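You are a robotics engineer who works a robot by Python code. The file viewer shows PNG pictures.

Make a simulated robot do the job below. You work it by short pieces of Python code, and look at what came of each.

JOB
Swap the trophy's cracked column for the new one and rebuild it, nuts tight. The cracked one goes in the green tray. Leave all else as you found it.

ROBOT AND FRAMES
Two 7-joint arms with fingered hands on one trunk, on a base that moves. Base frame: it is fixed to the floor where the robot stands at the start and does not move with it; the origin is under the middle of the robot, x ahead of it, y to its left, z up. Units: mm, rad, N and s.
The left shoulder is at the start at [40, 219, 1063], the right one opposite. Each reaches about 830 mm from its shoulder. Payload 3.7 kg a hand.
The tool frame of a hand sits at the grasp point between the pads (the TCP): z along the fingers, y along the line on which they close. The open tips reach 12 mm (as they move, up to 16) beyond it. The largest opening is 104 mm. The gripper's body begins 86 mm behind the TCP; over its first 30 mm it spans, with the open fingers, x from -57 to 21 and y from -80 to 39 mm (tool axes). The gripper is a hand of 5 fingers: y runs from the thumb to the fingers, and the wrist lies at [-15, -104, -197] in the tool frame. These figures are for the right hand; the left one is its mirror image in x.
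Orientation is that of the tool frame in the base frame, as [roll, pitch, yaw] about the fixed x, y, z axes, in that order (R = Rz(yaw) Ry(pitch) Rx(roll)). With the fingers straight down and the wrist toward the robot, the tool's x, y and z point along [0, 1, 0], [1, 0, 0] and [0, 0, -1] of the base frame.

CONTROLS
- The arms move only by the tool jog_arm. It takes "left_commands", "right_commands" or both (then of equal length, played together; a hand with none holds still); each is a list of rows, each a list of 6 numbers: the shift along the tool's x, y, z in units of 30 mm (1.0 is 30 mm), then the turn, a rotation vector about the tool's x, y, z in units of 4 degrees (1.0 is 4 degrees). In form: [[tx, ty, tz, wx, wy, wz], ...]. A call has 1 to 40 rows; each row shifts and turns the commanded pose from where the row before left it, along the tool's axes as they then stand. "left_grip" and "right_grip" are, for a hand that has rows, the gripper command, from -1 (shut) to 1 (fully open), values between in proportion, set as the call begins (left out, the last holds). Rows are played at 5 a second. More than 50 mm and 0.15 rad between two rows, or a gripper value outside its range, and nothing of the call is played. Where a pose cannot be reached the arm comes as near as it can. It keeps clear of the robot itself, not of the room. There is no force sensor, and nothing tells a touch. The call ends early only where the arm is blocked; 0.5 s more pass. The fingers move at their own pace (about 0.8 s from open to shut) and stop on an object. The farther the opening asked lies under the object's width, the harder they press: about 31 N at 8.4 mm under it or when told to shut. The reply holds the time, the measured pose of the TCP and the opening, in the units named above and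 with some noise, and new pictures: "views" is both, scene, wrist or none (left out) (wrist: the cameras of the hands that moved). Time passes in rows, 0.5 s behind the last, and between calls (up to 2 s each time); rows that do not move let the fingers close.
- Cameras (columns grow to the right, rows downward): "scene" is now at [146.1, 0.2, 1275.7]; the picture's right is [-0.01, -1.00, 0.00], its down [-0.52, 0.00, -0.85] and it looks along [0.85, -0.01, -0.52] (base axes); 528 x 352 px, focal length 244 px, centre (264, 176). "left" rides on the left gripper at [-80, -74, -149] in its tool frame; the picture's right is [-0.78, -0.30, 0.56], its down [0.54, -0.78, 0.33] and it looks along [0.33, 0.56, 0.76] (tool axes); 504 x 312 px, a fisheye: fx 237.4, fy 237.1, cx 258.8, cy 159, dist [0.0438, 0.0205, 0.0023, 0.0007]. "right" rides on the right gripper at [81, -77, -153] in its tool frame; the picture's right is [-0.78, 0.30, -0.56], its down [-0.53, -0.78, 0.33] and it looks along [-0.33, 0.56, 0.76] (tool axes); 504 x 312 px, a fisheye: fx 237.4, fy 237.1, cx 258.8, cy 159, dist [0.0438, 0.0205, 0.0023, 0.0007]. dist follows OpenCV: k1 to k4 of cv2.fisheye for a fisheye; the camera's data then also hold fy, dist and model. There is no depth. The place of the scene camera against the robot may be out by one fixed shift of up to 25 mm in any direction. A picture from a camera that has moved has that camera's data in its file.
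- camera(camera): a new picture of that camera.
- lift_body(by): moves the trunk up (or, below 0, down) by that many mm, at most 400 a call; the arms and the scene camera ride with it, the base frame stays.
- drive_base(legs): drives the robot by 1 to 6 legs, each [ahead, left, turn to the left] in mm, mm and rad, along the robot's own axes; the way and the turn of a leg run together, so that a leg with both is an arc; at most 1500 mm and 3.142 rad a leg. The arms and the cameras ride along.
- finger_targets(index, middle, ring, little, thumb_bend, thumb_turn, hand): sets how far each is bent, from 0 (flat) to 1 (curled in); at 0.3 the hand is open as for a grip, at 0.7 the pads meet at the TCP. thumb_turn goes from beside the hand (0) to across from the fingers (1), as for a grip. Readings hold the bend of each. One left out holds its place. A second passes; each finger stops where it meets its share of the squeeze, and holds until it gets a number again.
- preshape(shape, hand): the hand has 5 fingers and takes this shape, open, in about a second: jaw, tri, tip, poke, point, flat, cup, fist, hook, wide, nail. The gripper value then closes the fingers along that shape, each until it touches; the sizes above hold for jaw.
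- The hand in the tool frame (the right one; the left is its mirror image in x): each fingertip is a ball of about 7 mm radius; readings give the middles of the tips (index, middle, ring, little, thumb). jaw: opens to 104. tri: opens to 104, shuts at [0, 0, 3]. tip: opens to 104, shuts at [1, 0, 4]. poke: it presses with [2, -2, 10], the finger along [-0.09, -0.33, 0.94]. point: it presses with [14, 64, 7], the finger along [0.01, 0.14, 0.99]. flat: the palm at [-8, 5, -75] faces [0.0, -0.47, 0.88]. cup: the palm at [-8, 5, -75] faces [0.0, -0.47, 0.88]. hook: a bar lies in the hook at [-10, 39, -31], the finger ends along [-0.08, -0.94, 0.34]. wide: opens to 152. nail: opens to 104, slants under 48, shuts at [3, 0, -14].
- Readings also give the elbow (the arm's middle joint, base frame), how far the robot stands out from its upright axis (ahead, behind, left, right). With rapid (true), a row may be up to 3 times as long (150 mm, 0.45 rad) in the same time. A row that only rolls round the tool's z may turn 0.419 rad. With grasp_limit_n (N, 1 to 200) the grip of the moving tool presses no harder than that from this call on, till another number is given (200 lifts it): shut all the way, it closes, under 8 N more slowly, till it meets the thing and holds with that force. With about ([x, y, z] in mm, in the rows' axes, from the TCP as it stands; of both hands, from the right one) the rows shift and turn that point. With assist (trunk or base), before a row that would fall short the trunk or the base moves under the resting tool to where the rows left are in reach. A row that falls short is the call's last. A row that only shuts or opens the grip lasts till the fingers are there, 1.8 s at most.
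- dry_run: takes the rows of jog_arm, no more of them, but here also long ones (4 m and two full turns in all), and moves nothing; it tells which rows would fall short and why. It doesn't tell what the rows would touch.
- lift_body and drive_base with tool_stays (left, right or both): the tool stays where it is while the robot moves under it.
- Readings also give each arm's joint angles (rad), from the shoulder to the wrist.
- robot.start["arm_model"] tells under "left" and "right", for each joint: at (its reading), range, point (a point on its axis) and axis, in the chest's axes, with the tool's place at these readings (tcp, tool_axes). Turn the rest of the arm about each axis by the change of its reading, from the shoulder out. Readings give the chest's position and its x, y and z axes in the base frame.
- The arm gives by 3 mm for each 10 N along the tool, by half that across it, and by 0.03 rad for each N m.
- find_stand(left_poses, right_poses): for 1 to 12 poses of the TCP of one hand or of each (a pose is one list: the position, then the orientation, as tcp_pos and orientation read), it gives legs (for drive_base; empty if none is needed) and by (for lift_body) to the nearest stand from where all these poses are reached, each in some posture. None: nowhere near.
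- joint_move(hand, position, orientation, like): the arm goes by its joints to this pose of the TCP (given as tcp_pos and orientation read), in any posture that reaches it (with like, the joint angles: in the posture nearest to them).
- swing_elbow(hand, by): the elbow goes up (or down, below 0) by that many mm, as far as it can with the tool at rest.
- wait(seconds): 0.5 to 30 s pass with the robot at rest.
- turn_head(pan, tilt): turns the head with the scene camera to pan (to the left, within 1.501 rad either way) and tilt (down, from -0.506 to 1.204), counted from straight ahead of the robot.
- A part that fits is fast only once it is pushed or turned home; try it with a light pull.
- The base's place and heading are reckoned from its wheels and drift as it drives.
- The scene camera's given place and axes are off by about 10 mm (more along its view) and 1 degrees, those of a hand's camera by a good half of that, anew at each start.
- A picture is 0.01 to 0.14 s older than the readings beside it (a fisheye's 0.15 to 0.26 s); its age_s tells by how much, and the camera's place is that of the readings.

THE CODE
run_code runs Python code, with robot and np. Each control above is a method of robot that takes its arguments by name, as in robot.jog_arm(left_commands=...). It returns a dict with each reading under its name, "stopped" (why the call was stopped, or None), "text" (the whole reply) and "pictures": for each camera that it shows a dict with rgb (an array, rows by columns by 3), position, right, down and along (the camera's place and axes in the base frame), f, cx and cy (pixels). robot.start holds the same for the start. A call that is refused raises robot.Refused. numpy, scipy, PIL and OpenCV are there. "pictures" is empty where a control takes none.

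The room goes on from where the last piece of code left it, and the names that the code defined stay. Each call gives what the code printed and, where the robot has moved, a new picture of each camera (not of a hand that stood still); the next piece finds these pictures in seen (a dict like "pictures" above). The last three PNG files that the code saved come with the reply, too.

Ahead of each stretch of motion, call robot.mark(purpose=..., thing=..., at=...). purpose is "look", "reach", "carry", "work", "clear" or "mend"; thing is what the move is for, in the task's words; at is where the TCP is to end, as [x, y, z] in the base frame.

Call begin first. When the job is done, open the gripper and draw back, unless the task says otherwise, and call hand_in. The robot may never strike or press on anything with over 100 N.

Request:
begin()

```text
The code runs in /workdir/runs/start0.
t: 0.0
left_tcp_pos: [435.9, 396.8, 1015.1]
left_orientation: [-3.138, 0.003, 1.573]
left_grip_width: 103.7
left_shape: jaw
left_bend: [0.3, 0.3, 0.3, 0.3, 0.3, 0.97]
left_fingertips: [[-5.9, 58.1, 2.1], [10.5, 59.3, 3.9], [27.7, 60.8, -0.3], [42.9, 57.4, -19.5], [-0.3, -59.8, 1.9]]
left_joint angles: [0.934, 1.19, -0.204, 1.934, 1.26, -1.791, 0.422]
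left_elbow: [151.5, 512.7, 1008.0]
right_tcp_pos: [513.2, -114.6, 985.5]
right_orientation: [-3.141, 0.001, 1.572]
right_grip_width: 103.5
right_shape: jaw
right_bend: [0.3, 0.3, 0.3, 0.3, 0.3, 0.97]
right_fingertips: [[5.7, 57.6, 2.8], [-11.3, 59.3, 4.5], [-28.6, 58.8, -0.4], [-43.3, 57.4, -18.6], [0.3, -58.8, 2.4]]
right_joint angles: [1.489, 0.571, -1.056, 1.862, -2.133, 1.785, -2.072]
right_elbow: [313.3, -375.8, 1050.7]
trunk travel left (down, up): [-300.0, 171.0]
robot x, y, heading: [0.9, -0.3, 0.001]
stands out: [590.0, 398.0, 588.0, 448.0]
chest position: [1.1, 0.7, 1063.2]
chest axes: [[1.0, 0.0, -0.0015], [0.0, 1.0, -0.0012], [0.0015, 0.0012, 1.0]]
head pan, tilt: [-0.01, 0.548]
at 0 s; pictures: scene, right, left
```

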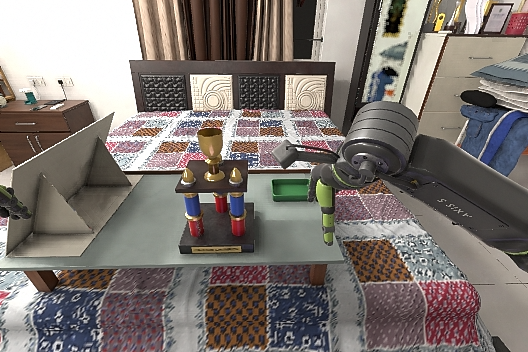

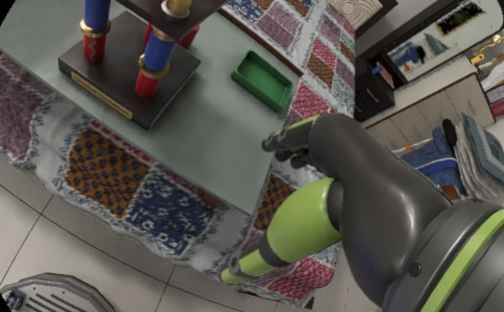

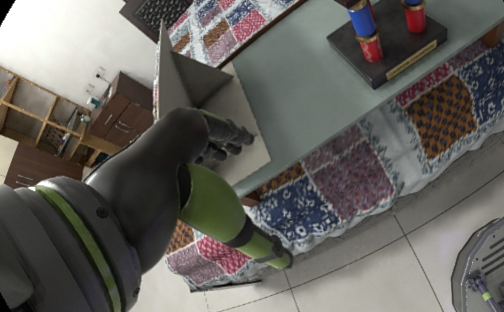

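```python
from PIL import Image
import cv2, json
print(robot.start.keys())
p=robot.start['pictures']
for k,v in p.items():
    print(k,{kk:(vv if kk!='rgb' else vv.shape) for kk,vv in v.items()})
def zoom(pic,box,s,name):
    im=Image.fromarray(pic['rgb']).crop(box)
    im=im.resize((im.width*s,im.height*s),Image.LANCZOS); im.save(name); return name
zoom(p['scene'],(150,110,350,270),6,'z1.png')
zoom(p['scene'],(0,0,528,352),3,'z2.png')
print(robot.start['arm_model'])
```

```text
dict_keys(['stopped', 'text', 't', 'left_tcp_pos', 'left_orientation', 'left_grip_width', 'left_shape', 'left_bend', 'left_fingertips', 'left_joint angles', 'left_elbow', 'right_tcp_pos', 'right_orientation', 'right_grip_width', 'right_shape', 'right_bend', 'right_fingertips', 'right_joint angles', 'right_elbow', 'trunk travel left (down, up)', 'robot x, y, heading', 'stands out', 'chest position', 'chest axes', 'head pan, tilt', 'pictures', 'arm_model'])
scene {'position': array([1.4610e+02, 2.0000e-01, 1.2757e+03]), 'right': array([-0.011 , -0.9999,  0.0012]), 'down': array([-0.5216,  0.0047, -0.8532]), 'along': array([ 0.8531, -0.01  , -0.5216]), 'f': 243.7, 'cx': 264.0, 'cy': 176.0, 'age_s': 0.095, 'rgb': (352, 528, 3)}
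right {'position': array([ 435.4,  -33.1, 1136.9]), 'right': array([ 0.2963, -0.7753,  0.5577]), 'down': array([-0.7779, -0.5346, -0.33  ]), 'along': array([ 0.5541, -0.3361, -0.7616]), 'f': 237.4, 'cx': 258.8, 'cy': 159.0, 'fy': 237.1, 'dist': array([0.0438, 0.0205, 0.0023, 0.0007]), 'model': 'fisheye', 'age_s': 0.185, 'rgb': (312, 504, 3)}
left {'position': array([ 363.9,  318.6, 1164.9]), 'right': array([-0.296 , -0.7767, -0.5561]), 'down': array([-0.7782,  0.5336, -0.331 ]), 'along': array([ 0.5538,  0.3348, -0.7624]), 'f': 237.4, 'cx': 258.8, 'cy': 159.0, 'fy': 237.1, 'dist': array([0.0438, 0.0205, 0.0023, 0.0007]), 'model': 'fisheye', 'age_s': 0.183, 'rgb': (312, 504, 3)}
{'left': {'at': [0.9341, 1.19101, -0.2042, 1.93348, 1.2603, -1.79018, 0.42254], 'range': [[-1.15192, 2.96706], [-0.40143, 2.56563], [-2.56563, 2.56563], [0.03491, 2.51327], [-2.86234, 2.86234], [-2.00713, 2.00713], [-3.00197, 3.00197]], 'point': [[38.4, 149.4, 0.8], [38.4, 217.9, 0.9], [66.8, 306.3, -19.9], [147.7, 511.0, -55.0], [212.8, 490.3, 12.2], [328.1, 410.6, 153.6], [361.2, 410.7, 109.8]], 'axis': [[0.0, -1.0, -0.0012], [0.5933, -0.0009, 0.805], [-0.2984, -0.929, 0.2189], [0.6118, -0.3622, -0.7033], [-0.5791, 0.4006, -0.7101], [-0.3262, -0.9121, -0.2485], [-0.6032, -0.0016, 0.7976]], 'slides': [False, False, False, False, False, False, False], 'tcp': [432.8, 395.9, -43.5], 'tool_axes': [[-0.001, 1.0, 0.0012], [1.0, 0.001, 0.0017], [0.0017, 0.0012, -1.0]]}, 'right': {'at': [1.48807, 0.57107, -1.05592, 1.86209, -2.13349, 1.78495, -2.0724], 'range': [[-1.15192, 2.96706], [-0.40143, 2.56563], [-2.56563, 2.56563], [0.03491, 2.51327], [-2.86234, 2.86234], [-2.00713, 2.00713], [-3.00197, 3.00197]], 'point': [[38.4, -151.9, 0.5], [38.4, -220.4, 0.4], [118.2, -271.8, -6.2], [314.6, -377.2, -12.4],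 [356.7, -303.1, 31.4], [405.8, -132.7, 121.9], [438.9, -132.6, 78.0]], 'axis': [[0.0, -1.0, -0.0012], [-0.0811, 0.0012, -0.9967], [0.8386, -0.5404, -0.0689], [-0.1946, -0.4153, 0.8886], [0.2466, 0.8561, 0.4542], [-0.6991, 0.4817, -0.5284], [0.6034, 0.0011, -0.7974]], 'slides': [False, False, False, False, False, False, False], 'tcp': [510.6, -117.4, -75.2], 'tool_axes': [[0.0001, 1.0, 0.0014], [1.0, -0.0001, 0.002], [0.002, 0.0014, -1.0]]}}
at 0 s; pictures: z1.png, z2.png
```

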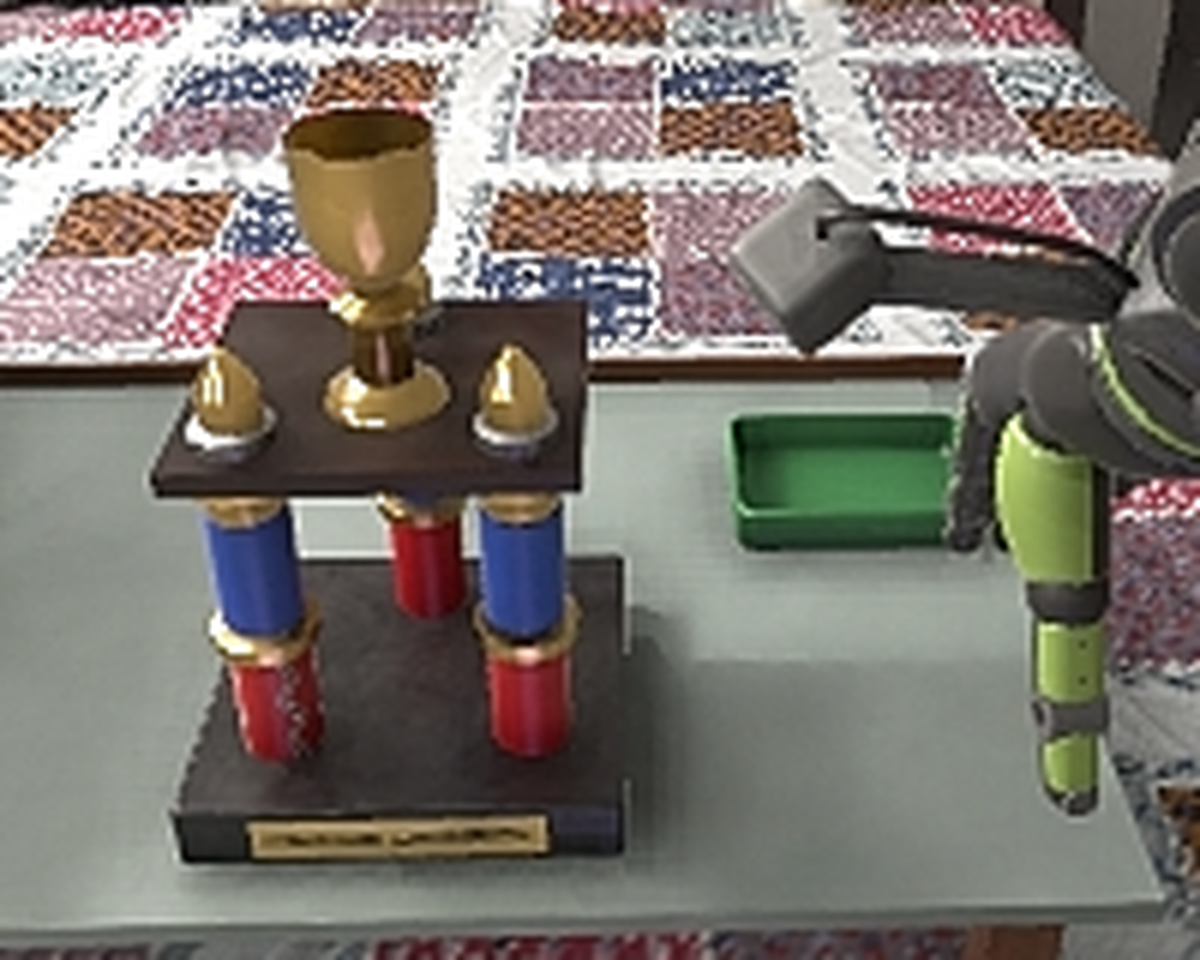

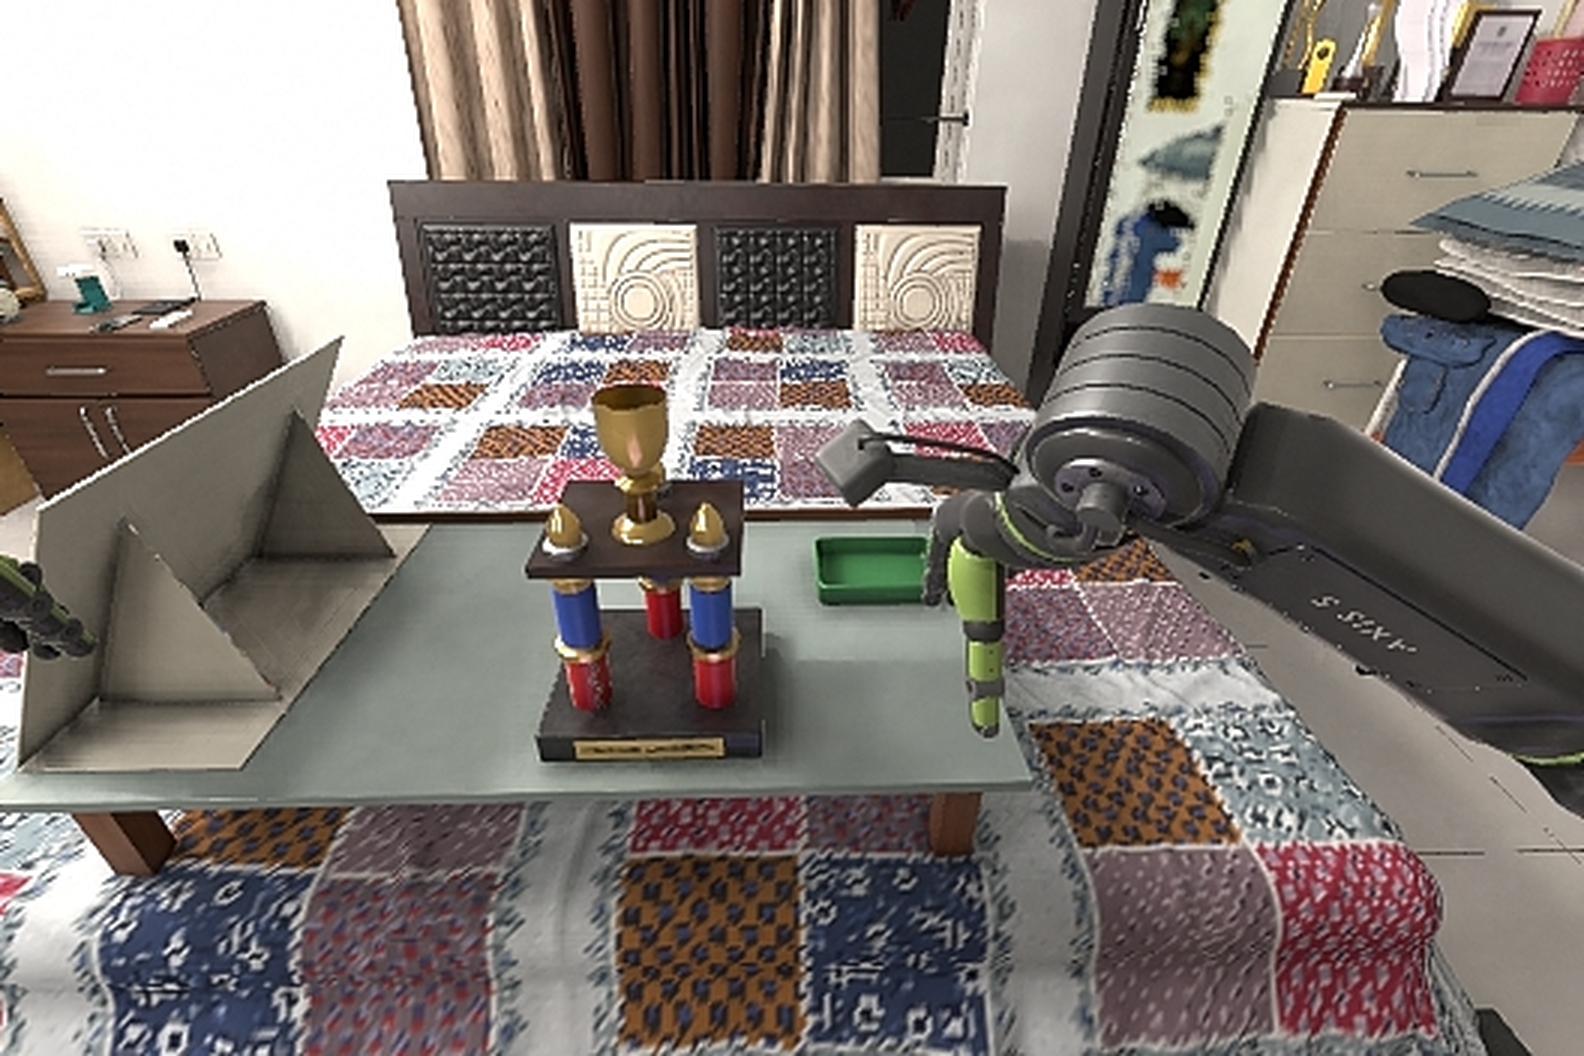

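```python
zoom(p['left'],(130,0,504,220),4,'z1.png')
zoom(p['right'],(30,0,330,160),5,'z2.png')
zoom(p['scene'],(0,90,200,300),6,'z3.png')
```

```text
at 0 s; pictures: z1.png, z2.png, z3.png
```

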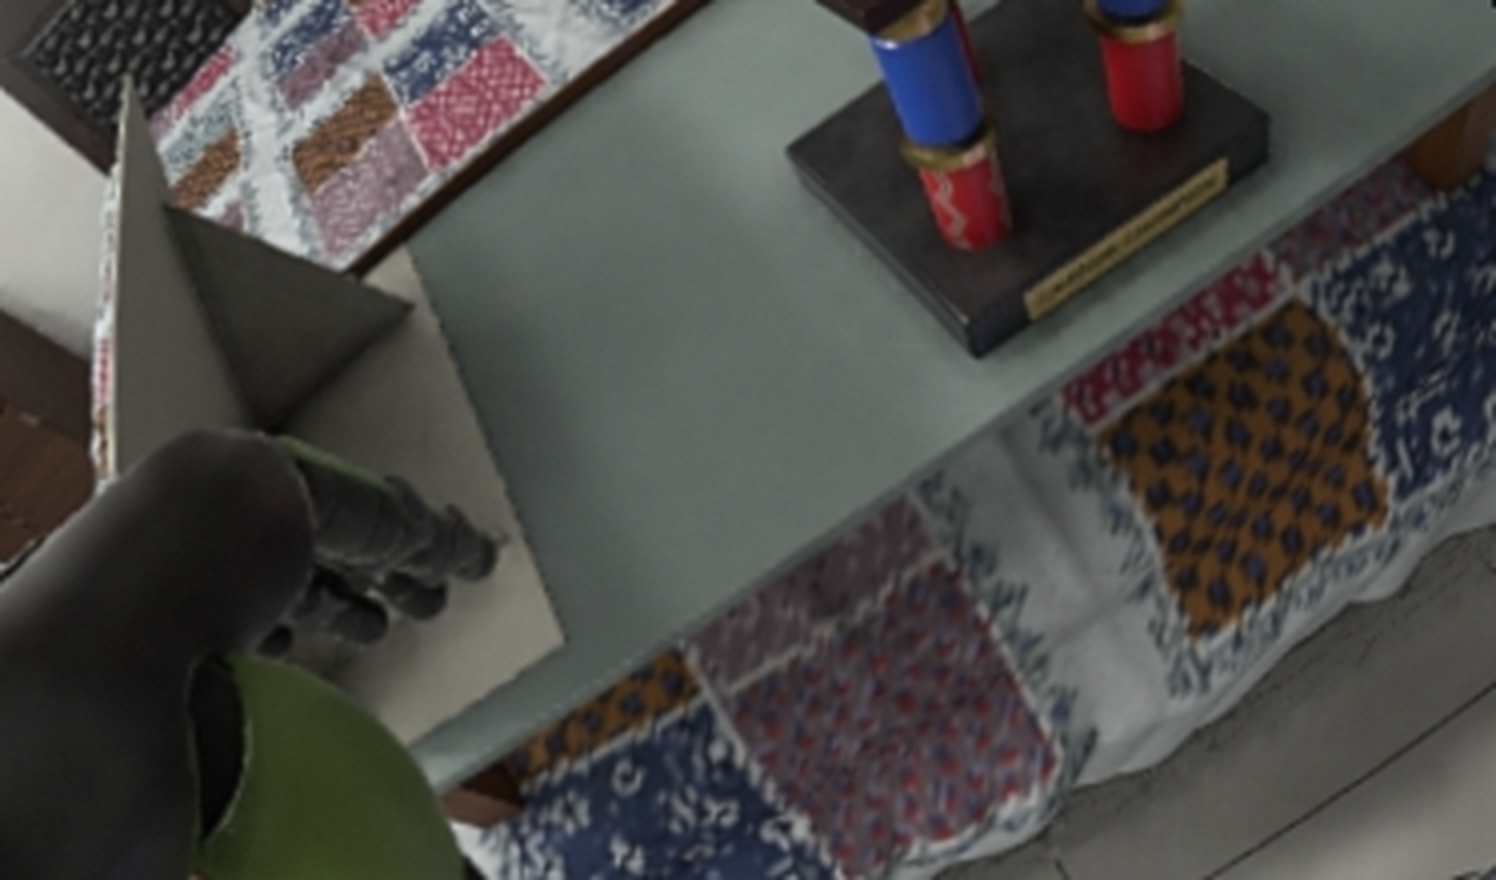

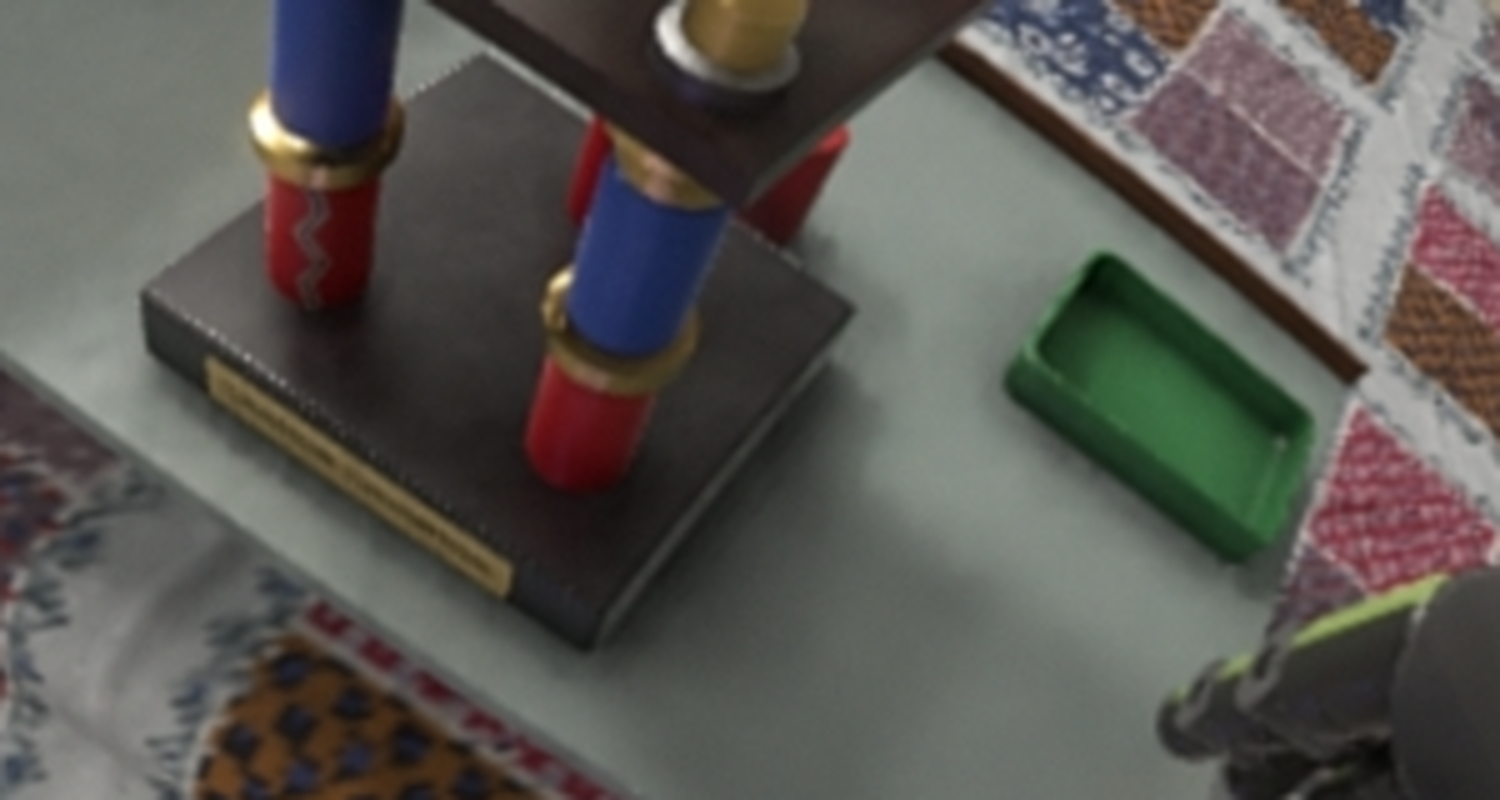

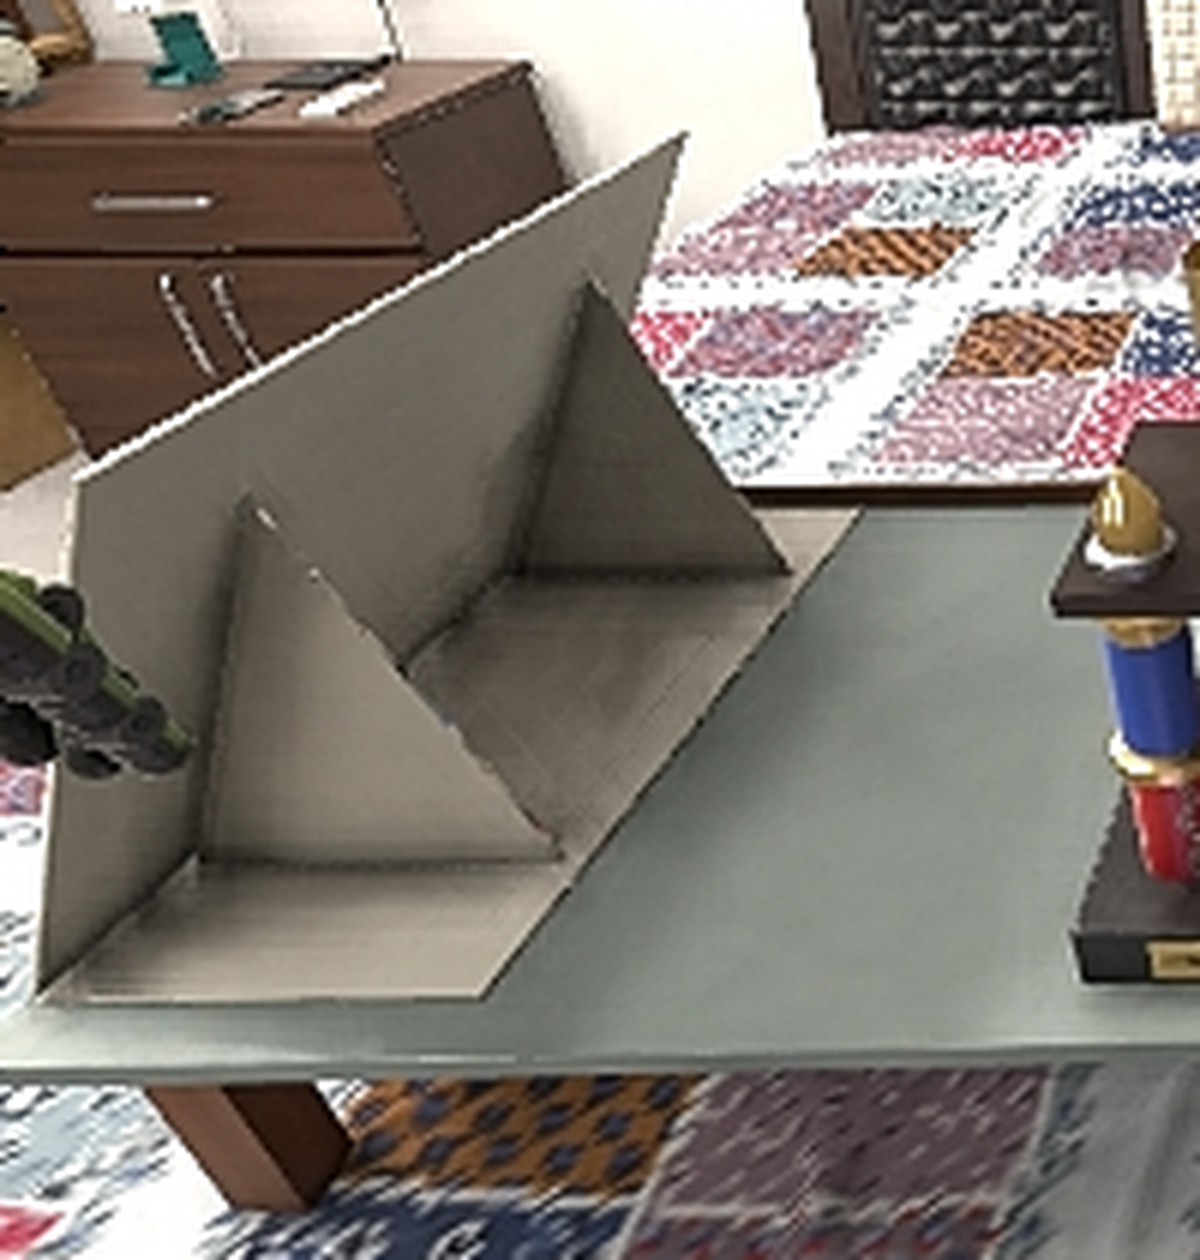

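```python
from scipy.spatial.transform import Rotation as Rot
from scipy.optimize import least_squares
from PIL import ImageDraw
np.set_printoptions(precision=1,suppress=True,linewidth=160)
def camR(c): 
    M=np.array([c['right'],c['down'],c['along']],float)
    U,S,Vt=np.linalg.svd(M); return U@Vt
def ray(c,u,v):
    x=(u-c['cx'])/c['f']; y=(v-c['cy'])/c.get('fy',c['f'])
    if c.get('model')=='fisheye':
        td=np.hypot(x,y); k=c['dist']; t=td
        for i in range(20):
            t=t-(t*(1+k[0]*t**2+k[1]*t**4+k[2]*t**6+k[3]*t**8)-td)/(1+3*k[0]*t**2+5*k[1]*t**4+7*k[2]*t**6+9*k[3]*t**8)
        d=np.array([np.sin(t)*x/max(td,1e-9),np.sin(t)*y/max(td,1e-9),np.cos(t)])
    else:
        d=np.array([x,y,1.]); d/=np.linalg.norm(d)
    return np.array(c['position'],float), camR(c).T@d
def proj(c,P):
    P=np.atleast_2d(np.array(P,float)); q=(P-np.array(c['position']))@camR(c).T
    if c.get('model')=='fisheye':
        r=np.hypot(q[:,0],q[:,1]); t=np.arctan2(r,q[:,2]); k=c['dist']
        td=t*(1+k[0]*t**2+k[1]*t**4+k[2]*t**6+k[3]*t**8); s=td/np.maximum(r,1e-9)
        uv=np.c_[c['cx']+c['f']*q[:,0]*s,c['cy']+c['fy']*q[:,1]*s]
    else:
        uv=np.c_[c['cx']+c['f']*q[:,0]/q[:,2],c['cy']+c['f']*q[:,1]/q[:,2]]
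    return uv if len(uv)>1 else uv[0]
def tri(obs):
    A=np.zeros((3,3)); b=np.zeros(3); rs=[]
    for c,u,v in obs:
        o,d=ray(c,u,v); M=np.eye(3)-np.outer(d,d); A+=M; b+=M@o; rs.append((o,M))
    P=np.linalg.solve(A,b)
    return P,[round(float(np.linalg.norm(M@(P-o))),1) for o,M in rs]
def onz(c,u,v,z):
    o,d=ray(c,u,v); return o+d*(z-o[2])/d[2]
def avgpic(cam,n=6):
    ps=[robot.camera(camera=cam)['pictures'][cam] for i in range(n)]
    c=dict(ps[-1]); c['rgb']=np.mean([q['rgb'].astype(float) for q in ps],0).round().astype(np.uint8)
    for k in ('position','right','down','along'): c[k]=np.mean([q[k] for q in ps],0)
    return c
S0=avgpic('scene'); R0=avgpic('right'); L0=avgpic('left')
def Z(u,v,box,s): return (box[0]+u/s-0.5, box[1]+v/s-0.5)
bs,ss=(150,110),6; bl,sl=(130,0),4; br,sr=(30,0),5
def s_(u,v): return (S0,)+Z(u,v,bs,ss)
def l_(u,v): return (L0,)+Z(u,v,bl,sl)
def r_(u,v): return (R0,)+Z(u,v,br,sr)
print('base FL top',tri([s_(172,812),l_(965,315),r_(142,293)]))
print('base FL bot',tri([s_(182,862),l_(978,357),r_(147,348)]))
print('base FR top',tri([s_(622,806),l_(1268,118),r_(598,612)]))
print('base FR bot',tri([s_(622,852),l_(1267,160),r_(590,650)]))
print('base BR top',tri([s_(622,558),r_(855,310)]))
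print('base BL top',tri([l_(787,150),r_(483,52)]))
print('plate FR top',tri([s_(582,470),r_(752,183)]))
print('tray FL top',tri([s_(735,512),r_(1010,368)]))
print('tray BL top',tri([s_(728,415),r_(1100,252)]))
zoom(S0,(165,115,275,265),8,'z1.png')
```

```text
base FL top (array([625.9, 216.4, 786.2]), [20.2, 17.5, 4.2])
base FL bot (array([625.1, 217.4, 754.7]), [20.3, 16.6, 4.3])
base FR top (array([631.1,  19.3, 777.2]), [15.3, 14.0, 2.1])
base FR bot (array([632.3,  18.5, 746.6]), [16.5, 14.0, 3.3])
base BR top (array([970. ,  35.3, 639.6]), [1.3, 1.3])
base BL top (array([811.9, 211.6, 790.5]), [2.9, 2.9])
plate FR top (array([702.9,  43.9, 900.9]), [3.7, 3.7])
tray FL top (array([935.5, -49.7, 704.4]), [8.6, 8.6])
tray BL top (array([1324.8,  -62.9,  536.8]), [10.3, 10.3])
at 0 s; pictures: z1.png
```

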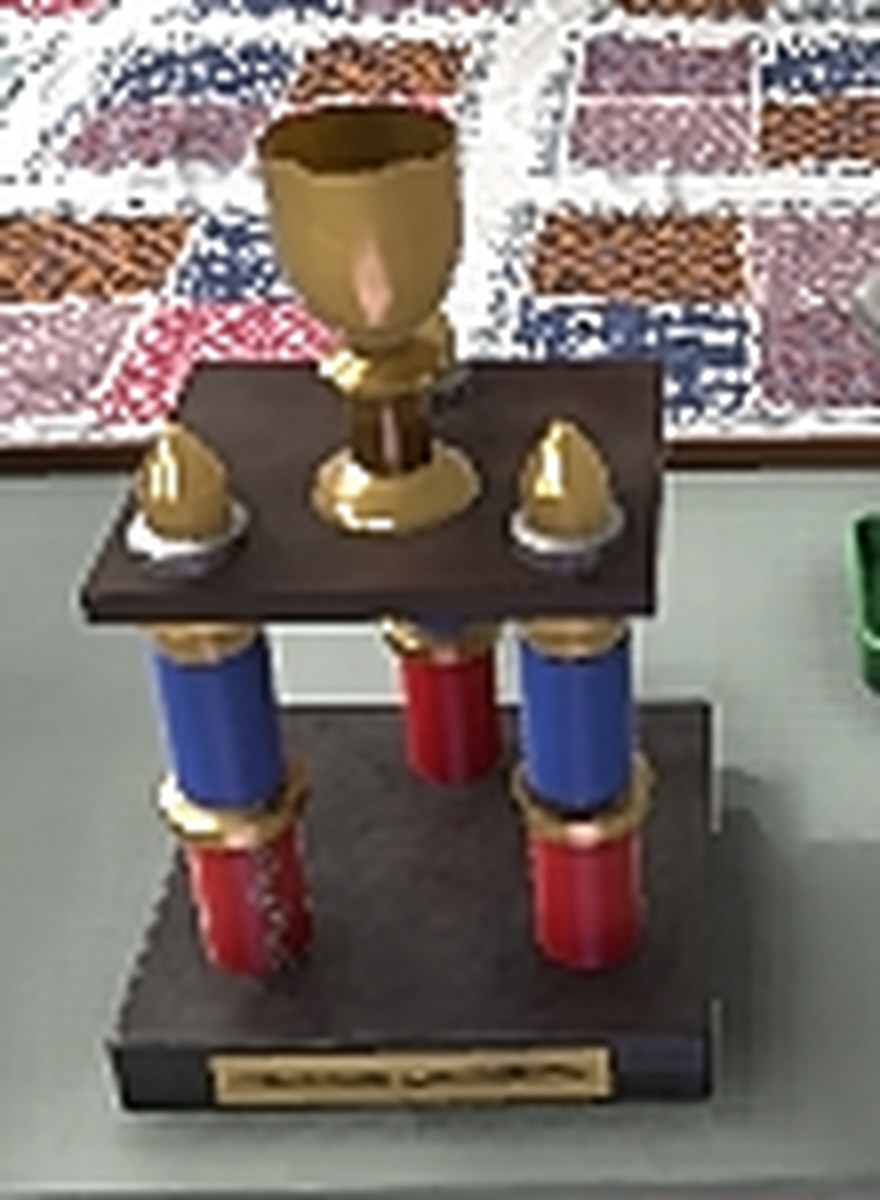

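```python
zoom(R0,(0,0,504,312),3,'z1.png'); zoom(L0,(0,0,504,312),3,'z2.png'); zoom(S0,(260,100,440,280),6,'z3.png')
for k in ('left','right'):
    print(k, proj(S0, robot.start[k+'_tcp_pos']))
```

```text
left [  6.9 222.9]
right [321.8 205.1]
at 0 s; pictures: z1.png, z2.png, z3.png
```

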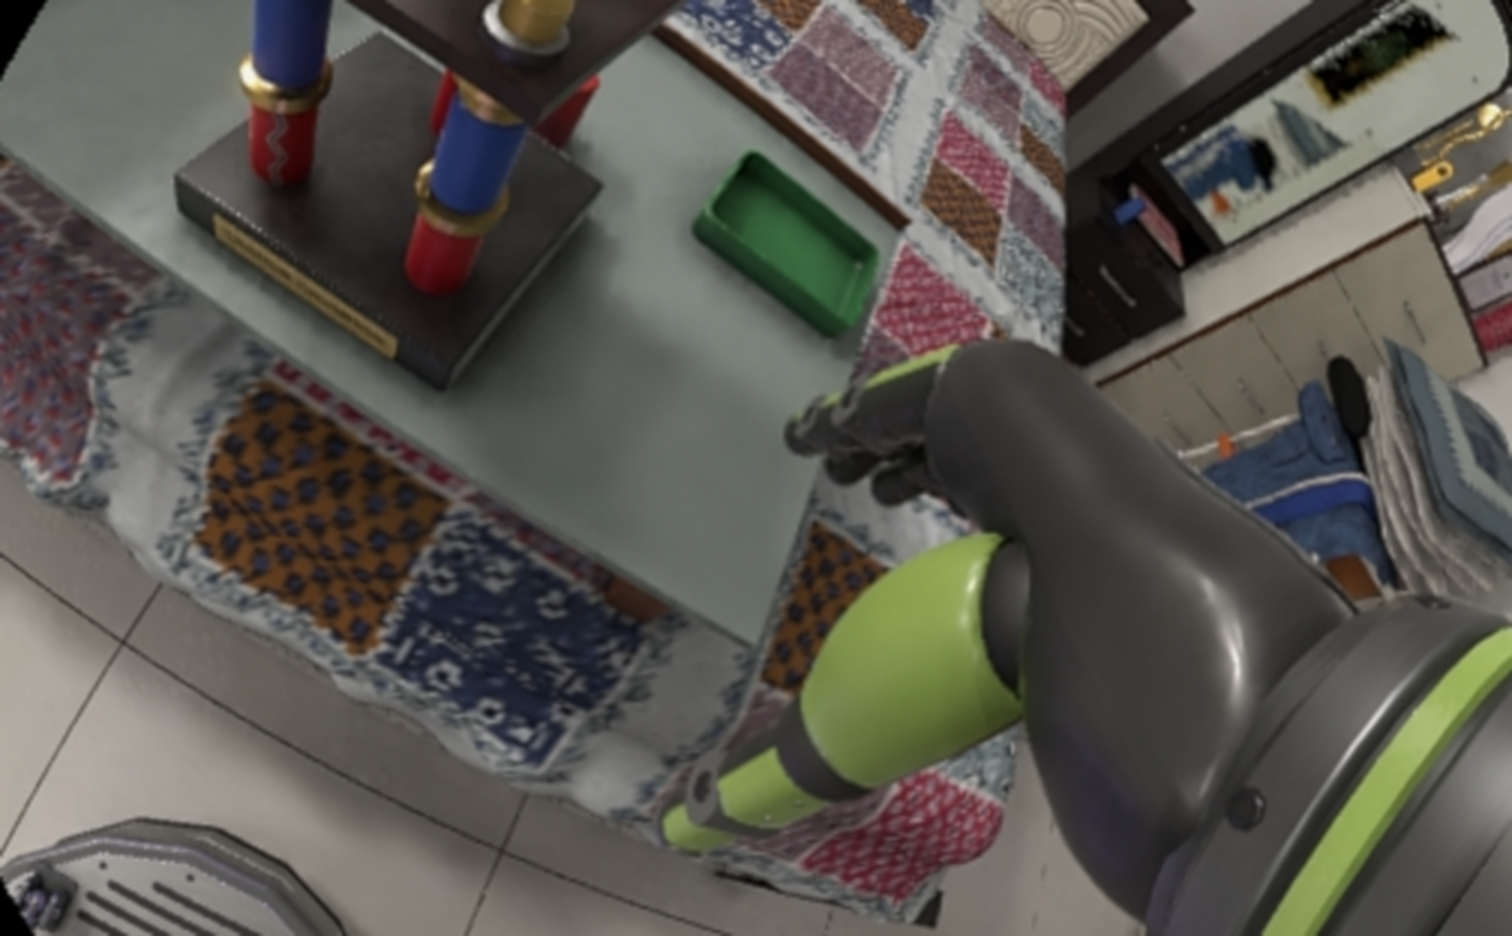

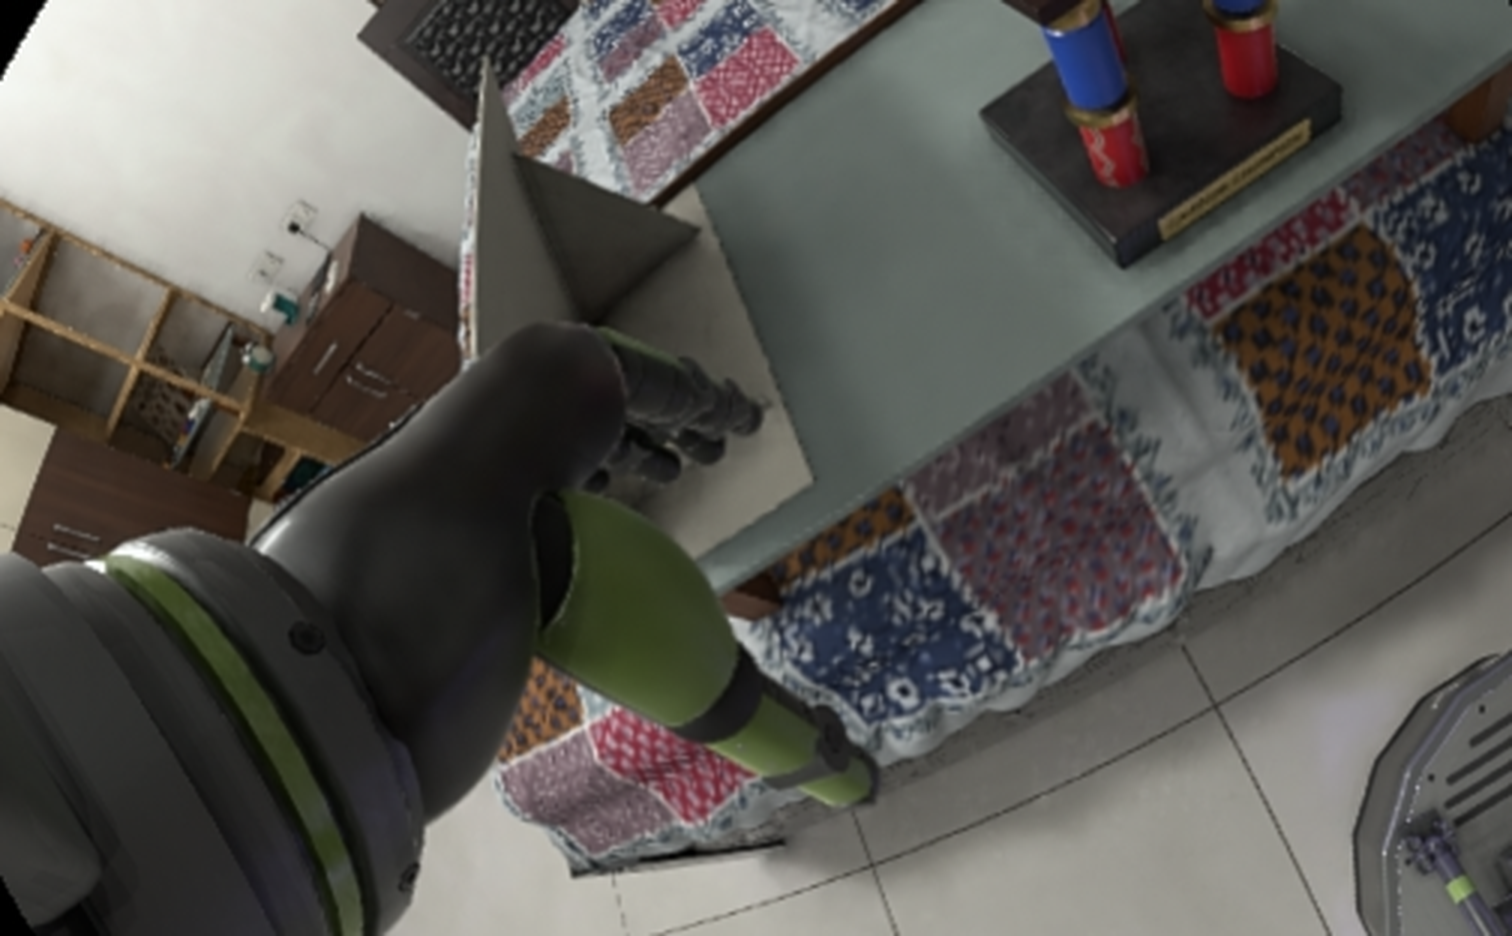

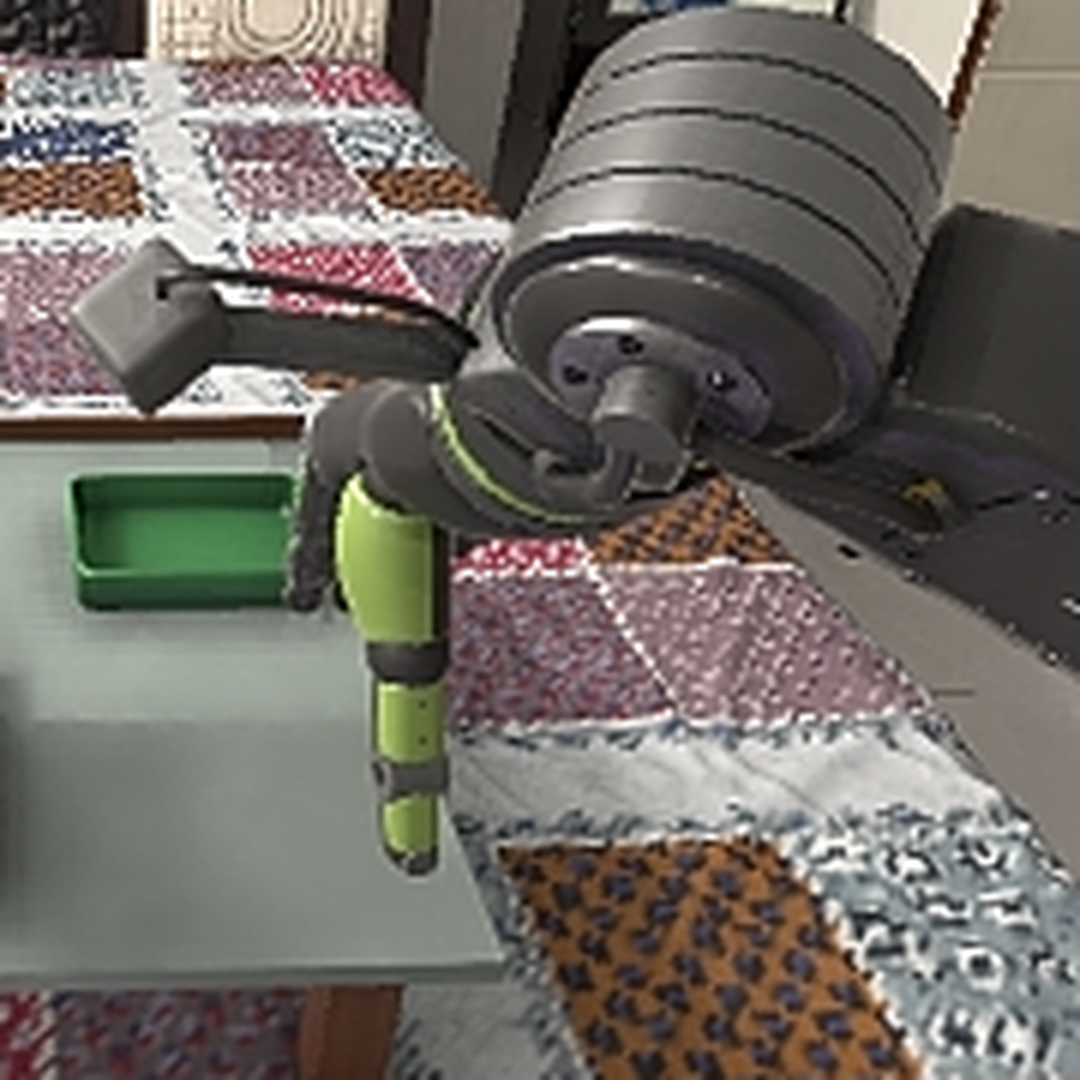

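```python
def Rm(o): return Rot.from_euler('xyz',o).as_matrix()
def pose(r,h): return np.array(r[h+'_tcp_pos'],float), Rm(r[h+'_orientation'])
def corr(c,d):
    # d: 3 shift (camera axes), 3 rotation (camera axes, rad)
    R=camR(c); c2=dict(c); c2['position']=np.array(c['position'])+R.T@d[:3]
    R2=(R.T@Rot.from_rotvec(d[3:6]).as_matrix()).T
    c2['right'],c2['down'],c2['along']=R2
    return c2
def zz(box,s): return lambda u,v:(box[0]+u/s-0.5, box[1]+v/s-0.5)
sA=zz((150,110),6); sB=zz((0,90),6); sC=zz((260,100),6); sD=zz((0,0),3)
lA=zz((130,0),4); lB=zz((0,0),3); rA=zz((30,0),5); rB=zz((0,0),3)
F={
'bFLt':{'S':sA(172,812),'L':lA(965,315),'R':rA(142,293)},
'bFLb':{'S':sA(182,862),'L':lA(978,357),'R':rA(147,348)},
'bFRt':{'S':sA(622,806),'L':lA(1268,118),'R':rA(598,612)},
'bFRb':{'S':sA(622,852),'L':lA(1267,160),'R':rA(590,650)},
'bBRt':{'S':sA(622,558),'R':rA(855,310)},
'bBLt':{'L':lA(787,150),'R':rA(483,52)},
'pFRt':{'S':sA(582,470),'R':rA(752,183)},
'tabFR':{'S':sC(500,962),'R':rB(752,645)},
'stFR':{'S':sB(485,995),'L':lA(566,643)},
'stBR':{'S':sB(865,510),'L':lA(408,245)},
'stTop':{'S':sB(688,130),'L':lA(128,75)},
'gus':{'S':sB(792,573),'L':lA(413,305)},
'gusT':{'S':sB(588,277),'L':lA(165,203)},
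'night':{'S':sB(530,62),'L':lB(362,212)},
'plug':{'S':sD(180,245),'L':lB(296,226)},
'headL':{'S':sD(388,181),'L':lB(358,37)},
'swirl':{'S':sD(915,297),'R':rB(1047,25)},
'plqTL':{'S':sA(247,820),'L':lA(1025,290),'R':rA(207,355)},
'plqTR':{'S':sA(550,816),'L':lA(1226,160),'R':rA(512,565)},
'orTL':{'S':sD(621,858),'L':lB(1222,322),'R':rB(255,378)},
'orTR':{'S':sD(800,857),'L':lB(1360,222),'R':rB(452,500)},
'yel':{'S':sD(1324,52),'R':rB(1437,172)},
}
st=robot.start
def tipw(r,h,i):
    p,R=pose(r,h); return p+R@np.array(r[h+'_fingertips'][i])
K=[('S',tipw(st,'right',4),sC(410,850)),('S',tipw(st,'right',0),sC(303,595)),('S',tipw(st,'left',0),sB(165,748)),
   ('R',tipw(st,'right',4),rB(688,826)),('R',tipw(st,'right',0),rB(803,433)),('R',tipw(st,'right',1),rB(845,465)),('R',tipw(st,'right',2),rB(893,485)),
   ('L',tipw(st,'left',4),lB(853,782)),('L',tipw(st,'left',0),lB(743,415)),('L',tipw(st,'left',1),lB(706,447)),('L',tipw(st,'left',2),lB(660,465))]
C0={'S':S0,'L':L0,'R':R0}
for c,P,uv in K: print(c,proj(C0[c],P)-uv)
names=list(F)
X0=np.concatenate([tri([(C0[c],)+F[n][c] for c in F[n]])[0] for n in names])
X0=np.clip(X0,-4000,4000)
def res(x):
    d={'S':x[0:6],'L':x[6:12],'R':x[12:18]}; C={k:corr(C0[k],d[k]) for k in d}; r=[]
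    for i,n in enumerate(names):
        for c in F[n]: r+=list((proj(C[c],x[18+3*i:21+3*i])-F[n][c])/0.6)
    for c,P,uv in K: r+=list((proj(C[c],P)-uv)/1.5)
    r+=list(x[0:3]/15)+list(x[3:6]/0.015)+list(x[6:9]/4)+list(x[9:12]/0.009)+list(x[12:15]/4)+list(x[15:18]/0.009)
    return np.array(r)
sol=least_squares(res,np.r_[np.zeros(18),X0],loss='soft_l1',x_scale='jac')
x=sol.x
for k,i in (('S',0),('L',6),('R',12)): print(k,x[i:i+3],np.degrees(x[i+3:i+6]))
DS,DL,DR=x[0:6],x[6:12],x[12:18]
C={'S':corr(S0,DS),'L':corr(L0,DL),'R':corr(R0,DR)}
for i,n in enumerate(names): print(n,x[18+3*i:21+3*i],[ (c,proj(C[c],x[18+3*i:21+3*i])-F[n][c]) for c in F[n]])
for c,P,uv in K: print(c,proj(C[c],P)-uv)
```

```text
S [  1.  -13.6]
S [ 3.1 -9.5]
S [ 13.2 -12.9]
R [ 5.5 -2.6]
R [5.6 0. ]
R [ 4.4 -1.4]
R [4.6 0.3]
L [ 4.8 19.8]
L [0.3 7.5]
L [0.  6.4]
L [-1.1  7.5]
S [-10.2 -14.2  10.8] [0.5 1.9 0.1]
L [  2.2   7.  -15.4] [-0.2 -0.2  0.1]
R [ 5.  -0.7 -0.1] [ 0.1 -0.1 -0. ]
bFLt [628.1 208.3 794. ] [('S', array([ 0.3, -0.2])), ('L', array([0.4, 1.5])), ('R', array([ 0.1, -0.7]))]
bFLb [626.9 208.9 764.3] [('S', array([ 0.1, -0.3])), ('L', array([0.1, 0.3])), ('R', array([ 0. , -0.1]))]
bFRt [628.2  13.4 791.1] [('S', array([-0.5,  0.2])), ('L', array([ 0.1, -0.1])), ('R', array([0.2, 0. ]))]
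bFRb [630.2  12.2 760.2] [('S', array([-0. ,  0.1])), ('L', array([-0.3, -0.3])), ('R', array([-0.1,  0.3]))]
bBRt [810.4  12.  791.9] [('S', array([-0.1, -0.1])), ('R', array([0. , 0.1]))]
bBLt [810.  208.9 792. ] [('L', array([-0.2, -0.3])), ('R', array([-0.1,  0.3]))]
pFRt [647.6  26.4 957.5] [('S', array([0.2, 0.4])), ('R', array([ 0. , -0.2]))]
tabFR [ 594.8 -226.   761.7] [('S', array([ 0.1, -0. ])), ('R', array([-0., -0.]))]
stFR [631.4 474.6 755.6] [('S', array([-0.1,  0.4])), ('L', array([-0.1, -0.4]))]
stBR [1055.9  467.3  755.9] [('S', array([0. , 0.3])), ('L', array([-0.1, -0.2]))]
stTop [1056.5  509.8 1022.2] [('S', array([-0., -0.])), ('L', array([0., 0.]))]
gus [975.1 482.7 757.9] [('S', array([ 0., -0.])), ('L', array([0., 0.]))]
gusT [962.4 536.8 965.1] [('S', array([0. , 0.2])), ('L', array([-0.1, -0.1]))]
night [3055.8 1881.6  571.3] [('S', array([-0.1, -0.3])), ('L', array([0.4, 0.1]))]
plug [2877.3 1982.9  796.4] [('S', array([0.1, 0.1])), ('L', array([-0.2, -0. ]))]
headL [2759.9 1183.6 1017.1] [('S', array([0., 0.])), ('L', array([-0., -0.]))]
swirl [3091.4 -606.5  592.1] [('S', array([0.5, 0.1])), ('R', array([-0.2, -0.3]))]
plqTL [625.1 175.4 790.5] [('S', array([0.4, 0.1])), ('L', array([0.2, 0.4])), ('R', array([ 0. , -0.6]))]
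plqTR [626.1  45.9 787.5] [('S', array([-0.7,  0.4])), ('L', array([-0.2, -0.7])), ('R', array([0.1, 0.4]))]
orTL [614.4 145.2 641.6] [('S', array([ 1.2, -0.4])), ('L', array([-0.2,  0.3])), ('R', array([-0.3,  0.1]))]
orTR [631.7 -23.8 611.6] [('S', array([-1. , -0.4])), ('L', array([0.1, 0.2])), ('R', array([0.4, 0.3]))]
yel [ 2851.9 -1775.3  1417. ] [('S', array([0., 0.])), ('R', array([ 0. , -0.1]))]
S [ 0.3 -2.1]
S [ 0.7 -0.5]
S [-2.3 -0.3]
R [-0.9 -1.7]
R [0.8 1.2]
R [-0.2 -0.3]
R [0.1 1.4]
L [0.6 0.7]
L [-0.4  0.4]
L [ 0.2 -1.1]
L [ 0.1 -0.3]
at 0 s; pictures: none, as the robot has not moved
```

```python
S,L,R_=C['S'],C['L'],C['R']
print('tile',tri([(R_,)+rB(122,641),(L,)+lB(1216,703)]), onz(R_,*rB(122,641),0), onz(L,*lB(1216,703),0))
print('skirt',tri([(R_,)+rB(160,586),(L,)+lB(1183,645)]))
print('orange BL',tri([(R_,)+rB(196,540),(L,)+lB(1287,480)]))
for z in (100,200,300):
    print(z,'base edge',onz(R_,*rB(142,820),z),onz(R_,*rB(0,865),z),onz(L,*lB(1355,840),z),onz(L,*lB(1480,660),z))
    print(z,'skirt',onz(R_,*rB(160,586),z),onz(L,*lB(1183,600),z))
sE=zz((165,115),8)
print('plate corners',[onz(S,*sE(*q),957.5) for q in [(82,595),(657,590),(662,365),(197,365)]])
print('FR ring',tri([(S,)+sE(583,790),(R_,)+rA(620,325),(L,)+lA(1135,10)]))
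print('FL ring',tri([(S,)+sE(233,795),(R_,)+rA(326,128),(L,)+lA(945,143)]))
print('FR washer',tri([(S,)+sE(567,520),(R_,)+rA(728,45)]))
for n,q in dict(FLfoot=(258,942),FRfoot=(588,935),Bfoot=(453,760)).items(): print(n,onz(S,*sE(*q),792))
for n,q in dict(FLw=(187,520),FRw=(567,520),cupfoot=(397,492)).items(): print(n,onz(S,*sE(*q),965))
def atx(c,u,v,xx):
    o,d=ray(c,u,v); return o+d*(xx-o[0])/d[0]
print('nut tips',atx(S,*sE(172,422),672),atx(S,*sE(560,418),672))
print('cup rim',atx(S,*sE(258,143),712),atx(S,*sE(458,143),712))
print('tray',[onz(R_,*rA(*q),785) for q in [(1010,368),(1100,252),(1315,420),(1250,545)]])
print('tray S',[onz(S,*sA(*q),785) for q in [(735,512),(728,415),(960,415)]])
print('table back',onz(S,*sA(660,382),760), onz(R_,*rA(1352,385),760))
print('new col',onz(R_,*rA(785,240),760))
```

```text
tile (array([401.5, 299.6,   4.6]), [0.5, 0.5]) [400.9 300.8   0. ] [402.2 299.6   0. ]
skirt (array([500.3, 299.9,  -0.5]), [4.9, 4.9])
orange BL (array([516.5, 147.8, 501. ]), [1.1, 1.1])
100 base edge [226.9 134.6 100. ] [ 87.6 263.3 100. ] [146.9 221.6 100. ] [261.5 -36.3 100. ]
100 skirt [490.4 269.  100. ] [547.7 270.5 100. ]
200 base edge [247.1 118.1 200. ] [121.2 234.4 200. ] [165.7 230.3 200. ] [269.7  -3.5 200. ]
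200 skirt [485.3 239.6 200. ] [529.2 274.7 200. ]
300 base edge [267.3 101.6 300. ] [154.9 205.6 300. ] [184.6 239.1 300. ] [277.9  29.3 300. ]
300 skirt [480.2 210.2 300. ] [510.8 278.9 300. ]
plate corners [array([647.5, 195.6, 957.5]), array([647.6,  26.6, 957.5]), array([794. ,  27.8, 957.5]), array([795.2, 194.6, 957.5])]
FR ring (array([674.2,  54.1, 858.4]), [0.7, 0.8, 1.4])
FL ring (array([674.8, 171.1, 856.4]), [1.9, 0.7, 2.4])
FR washer (array([674.2,  54.5, 965.5]), [0.3, 0.3])
FLfoot [675.2 170.1 792. ]
FRfoot [676.   54.8 792. ]
Bfoot [775.1 113.1 792. ]
FLw [677.  170.6 965. ]
FRw [675.5  54.7 965. ]
cupfoot [692.9 109.  965. ]
nut tips [ 672.   168.6 1002. ] [ 672.    54.9 1002.7]
cup rim [ 712.   142.5 1073.2] [ 712.    84.2 1073.3]
tray [array([847. , -55.5, 785. ]), array([962.8, -58.3, 785. ]), array([ 968.3, -204.6,  785. ]), array([ 851.7, -194.7,  785. ])]
tray S [array([862.3, -54.7, 785. ]), array([970.9, -57.6, 785. ]), array([ 969. , -209.4,  785. ])]
table back [1056.7  -15.6  760. ] [1062.7 -232.1  760. ]
new col [855.8  62.8 760. ]
at 0 s; pictures: none, as the robot has not moved
```

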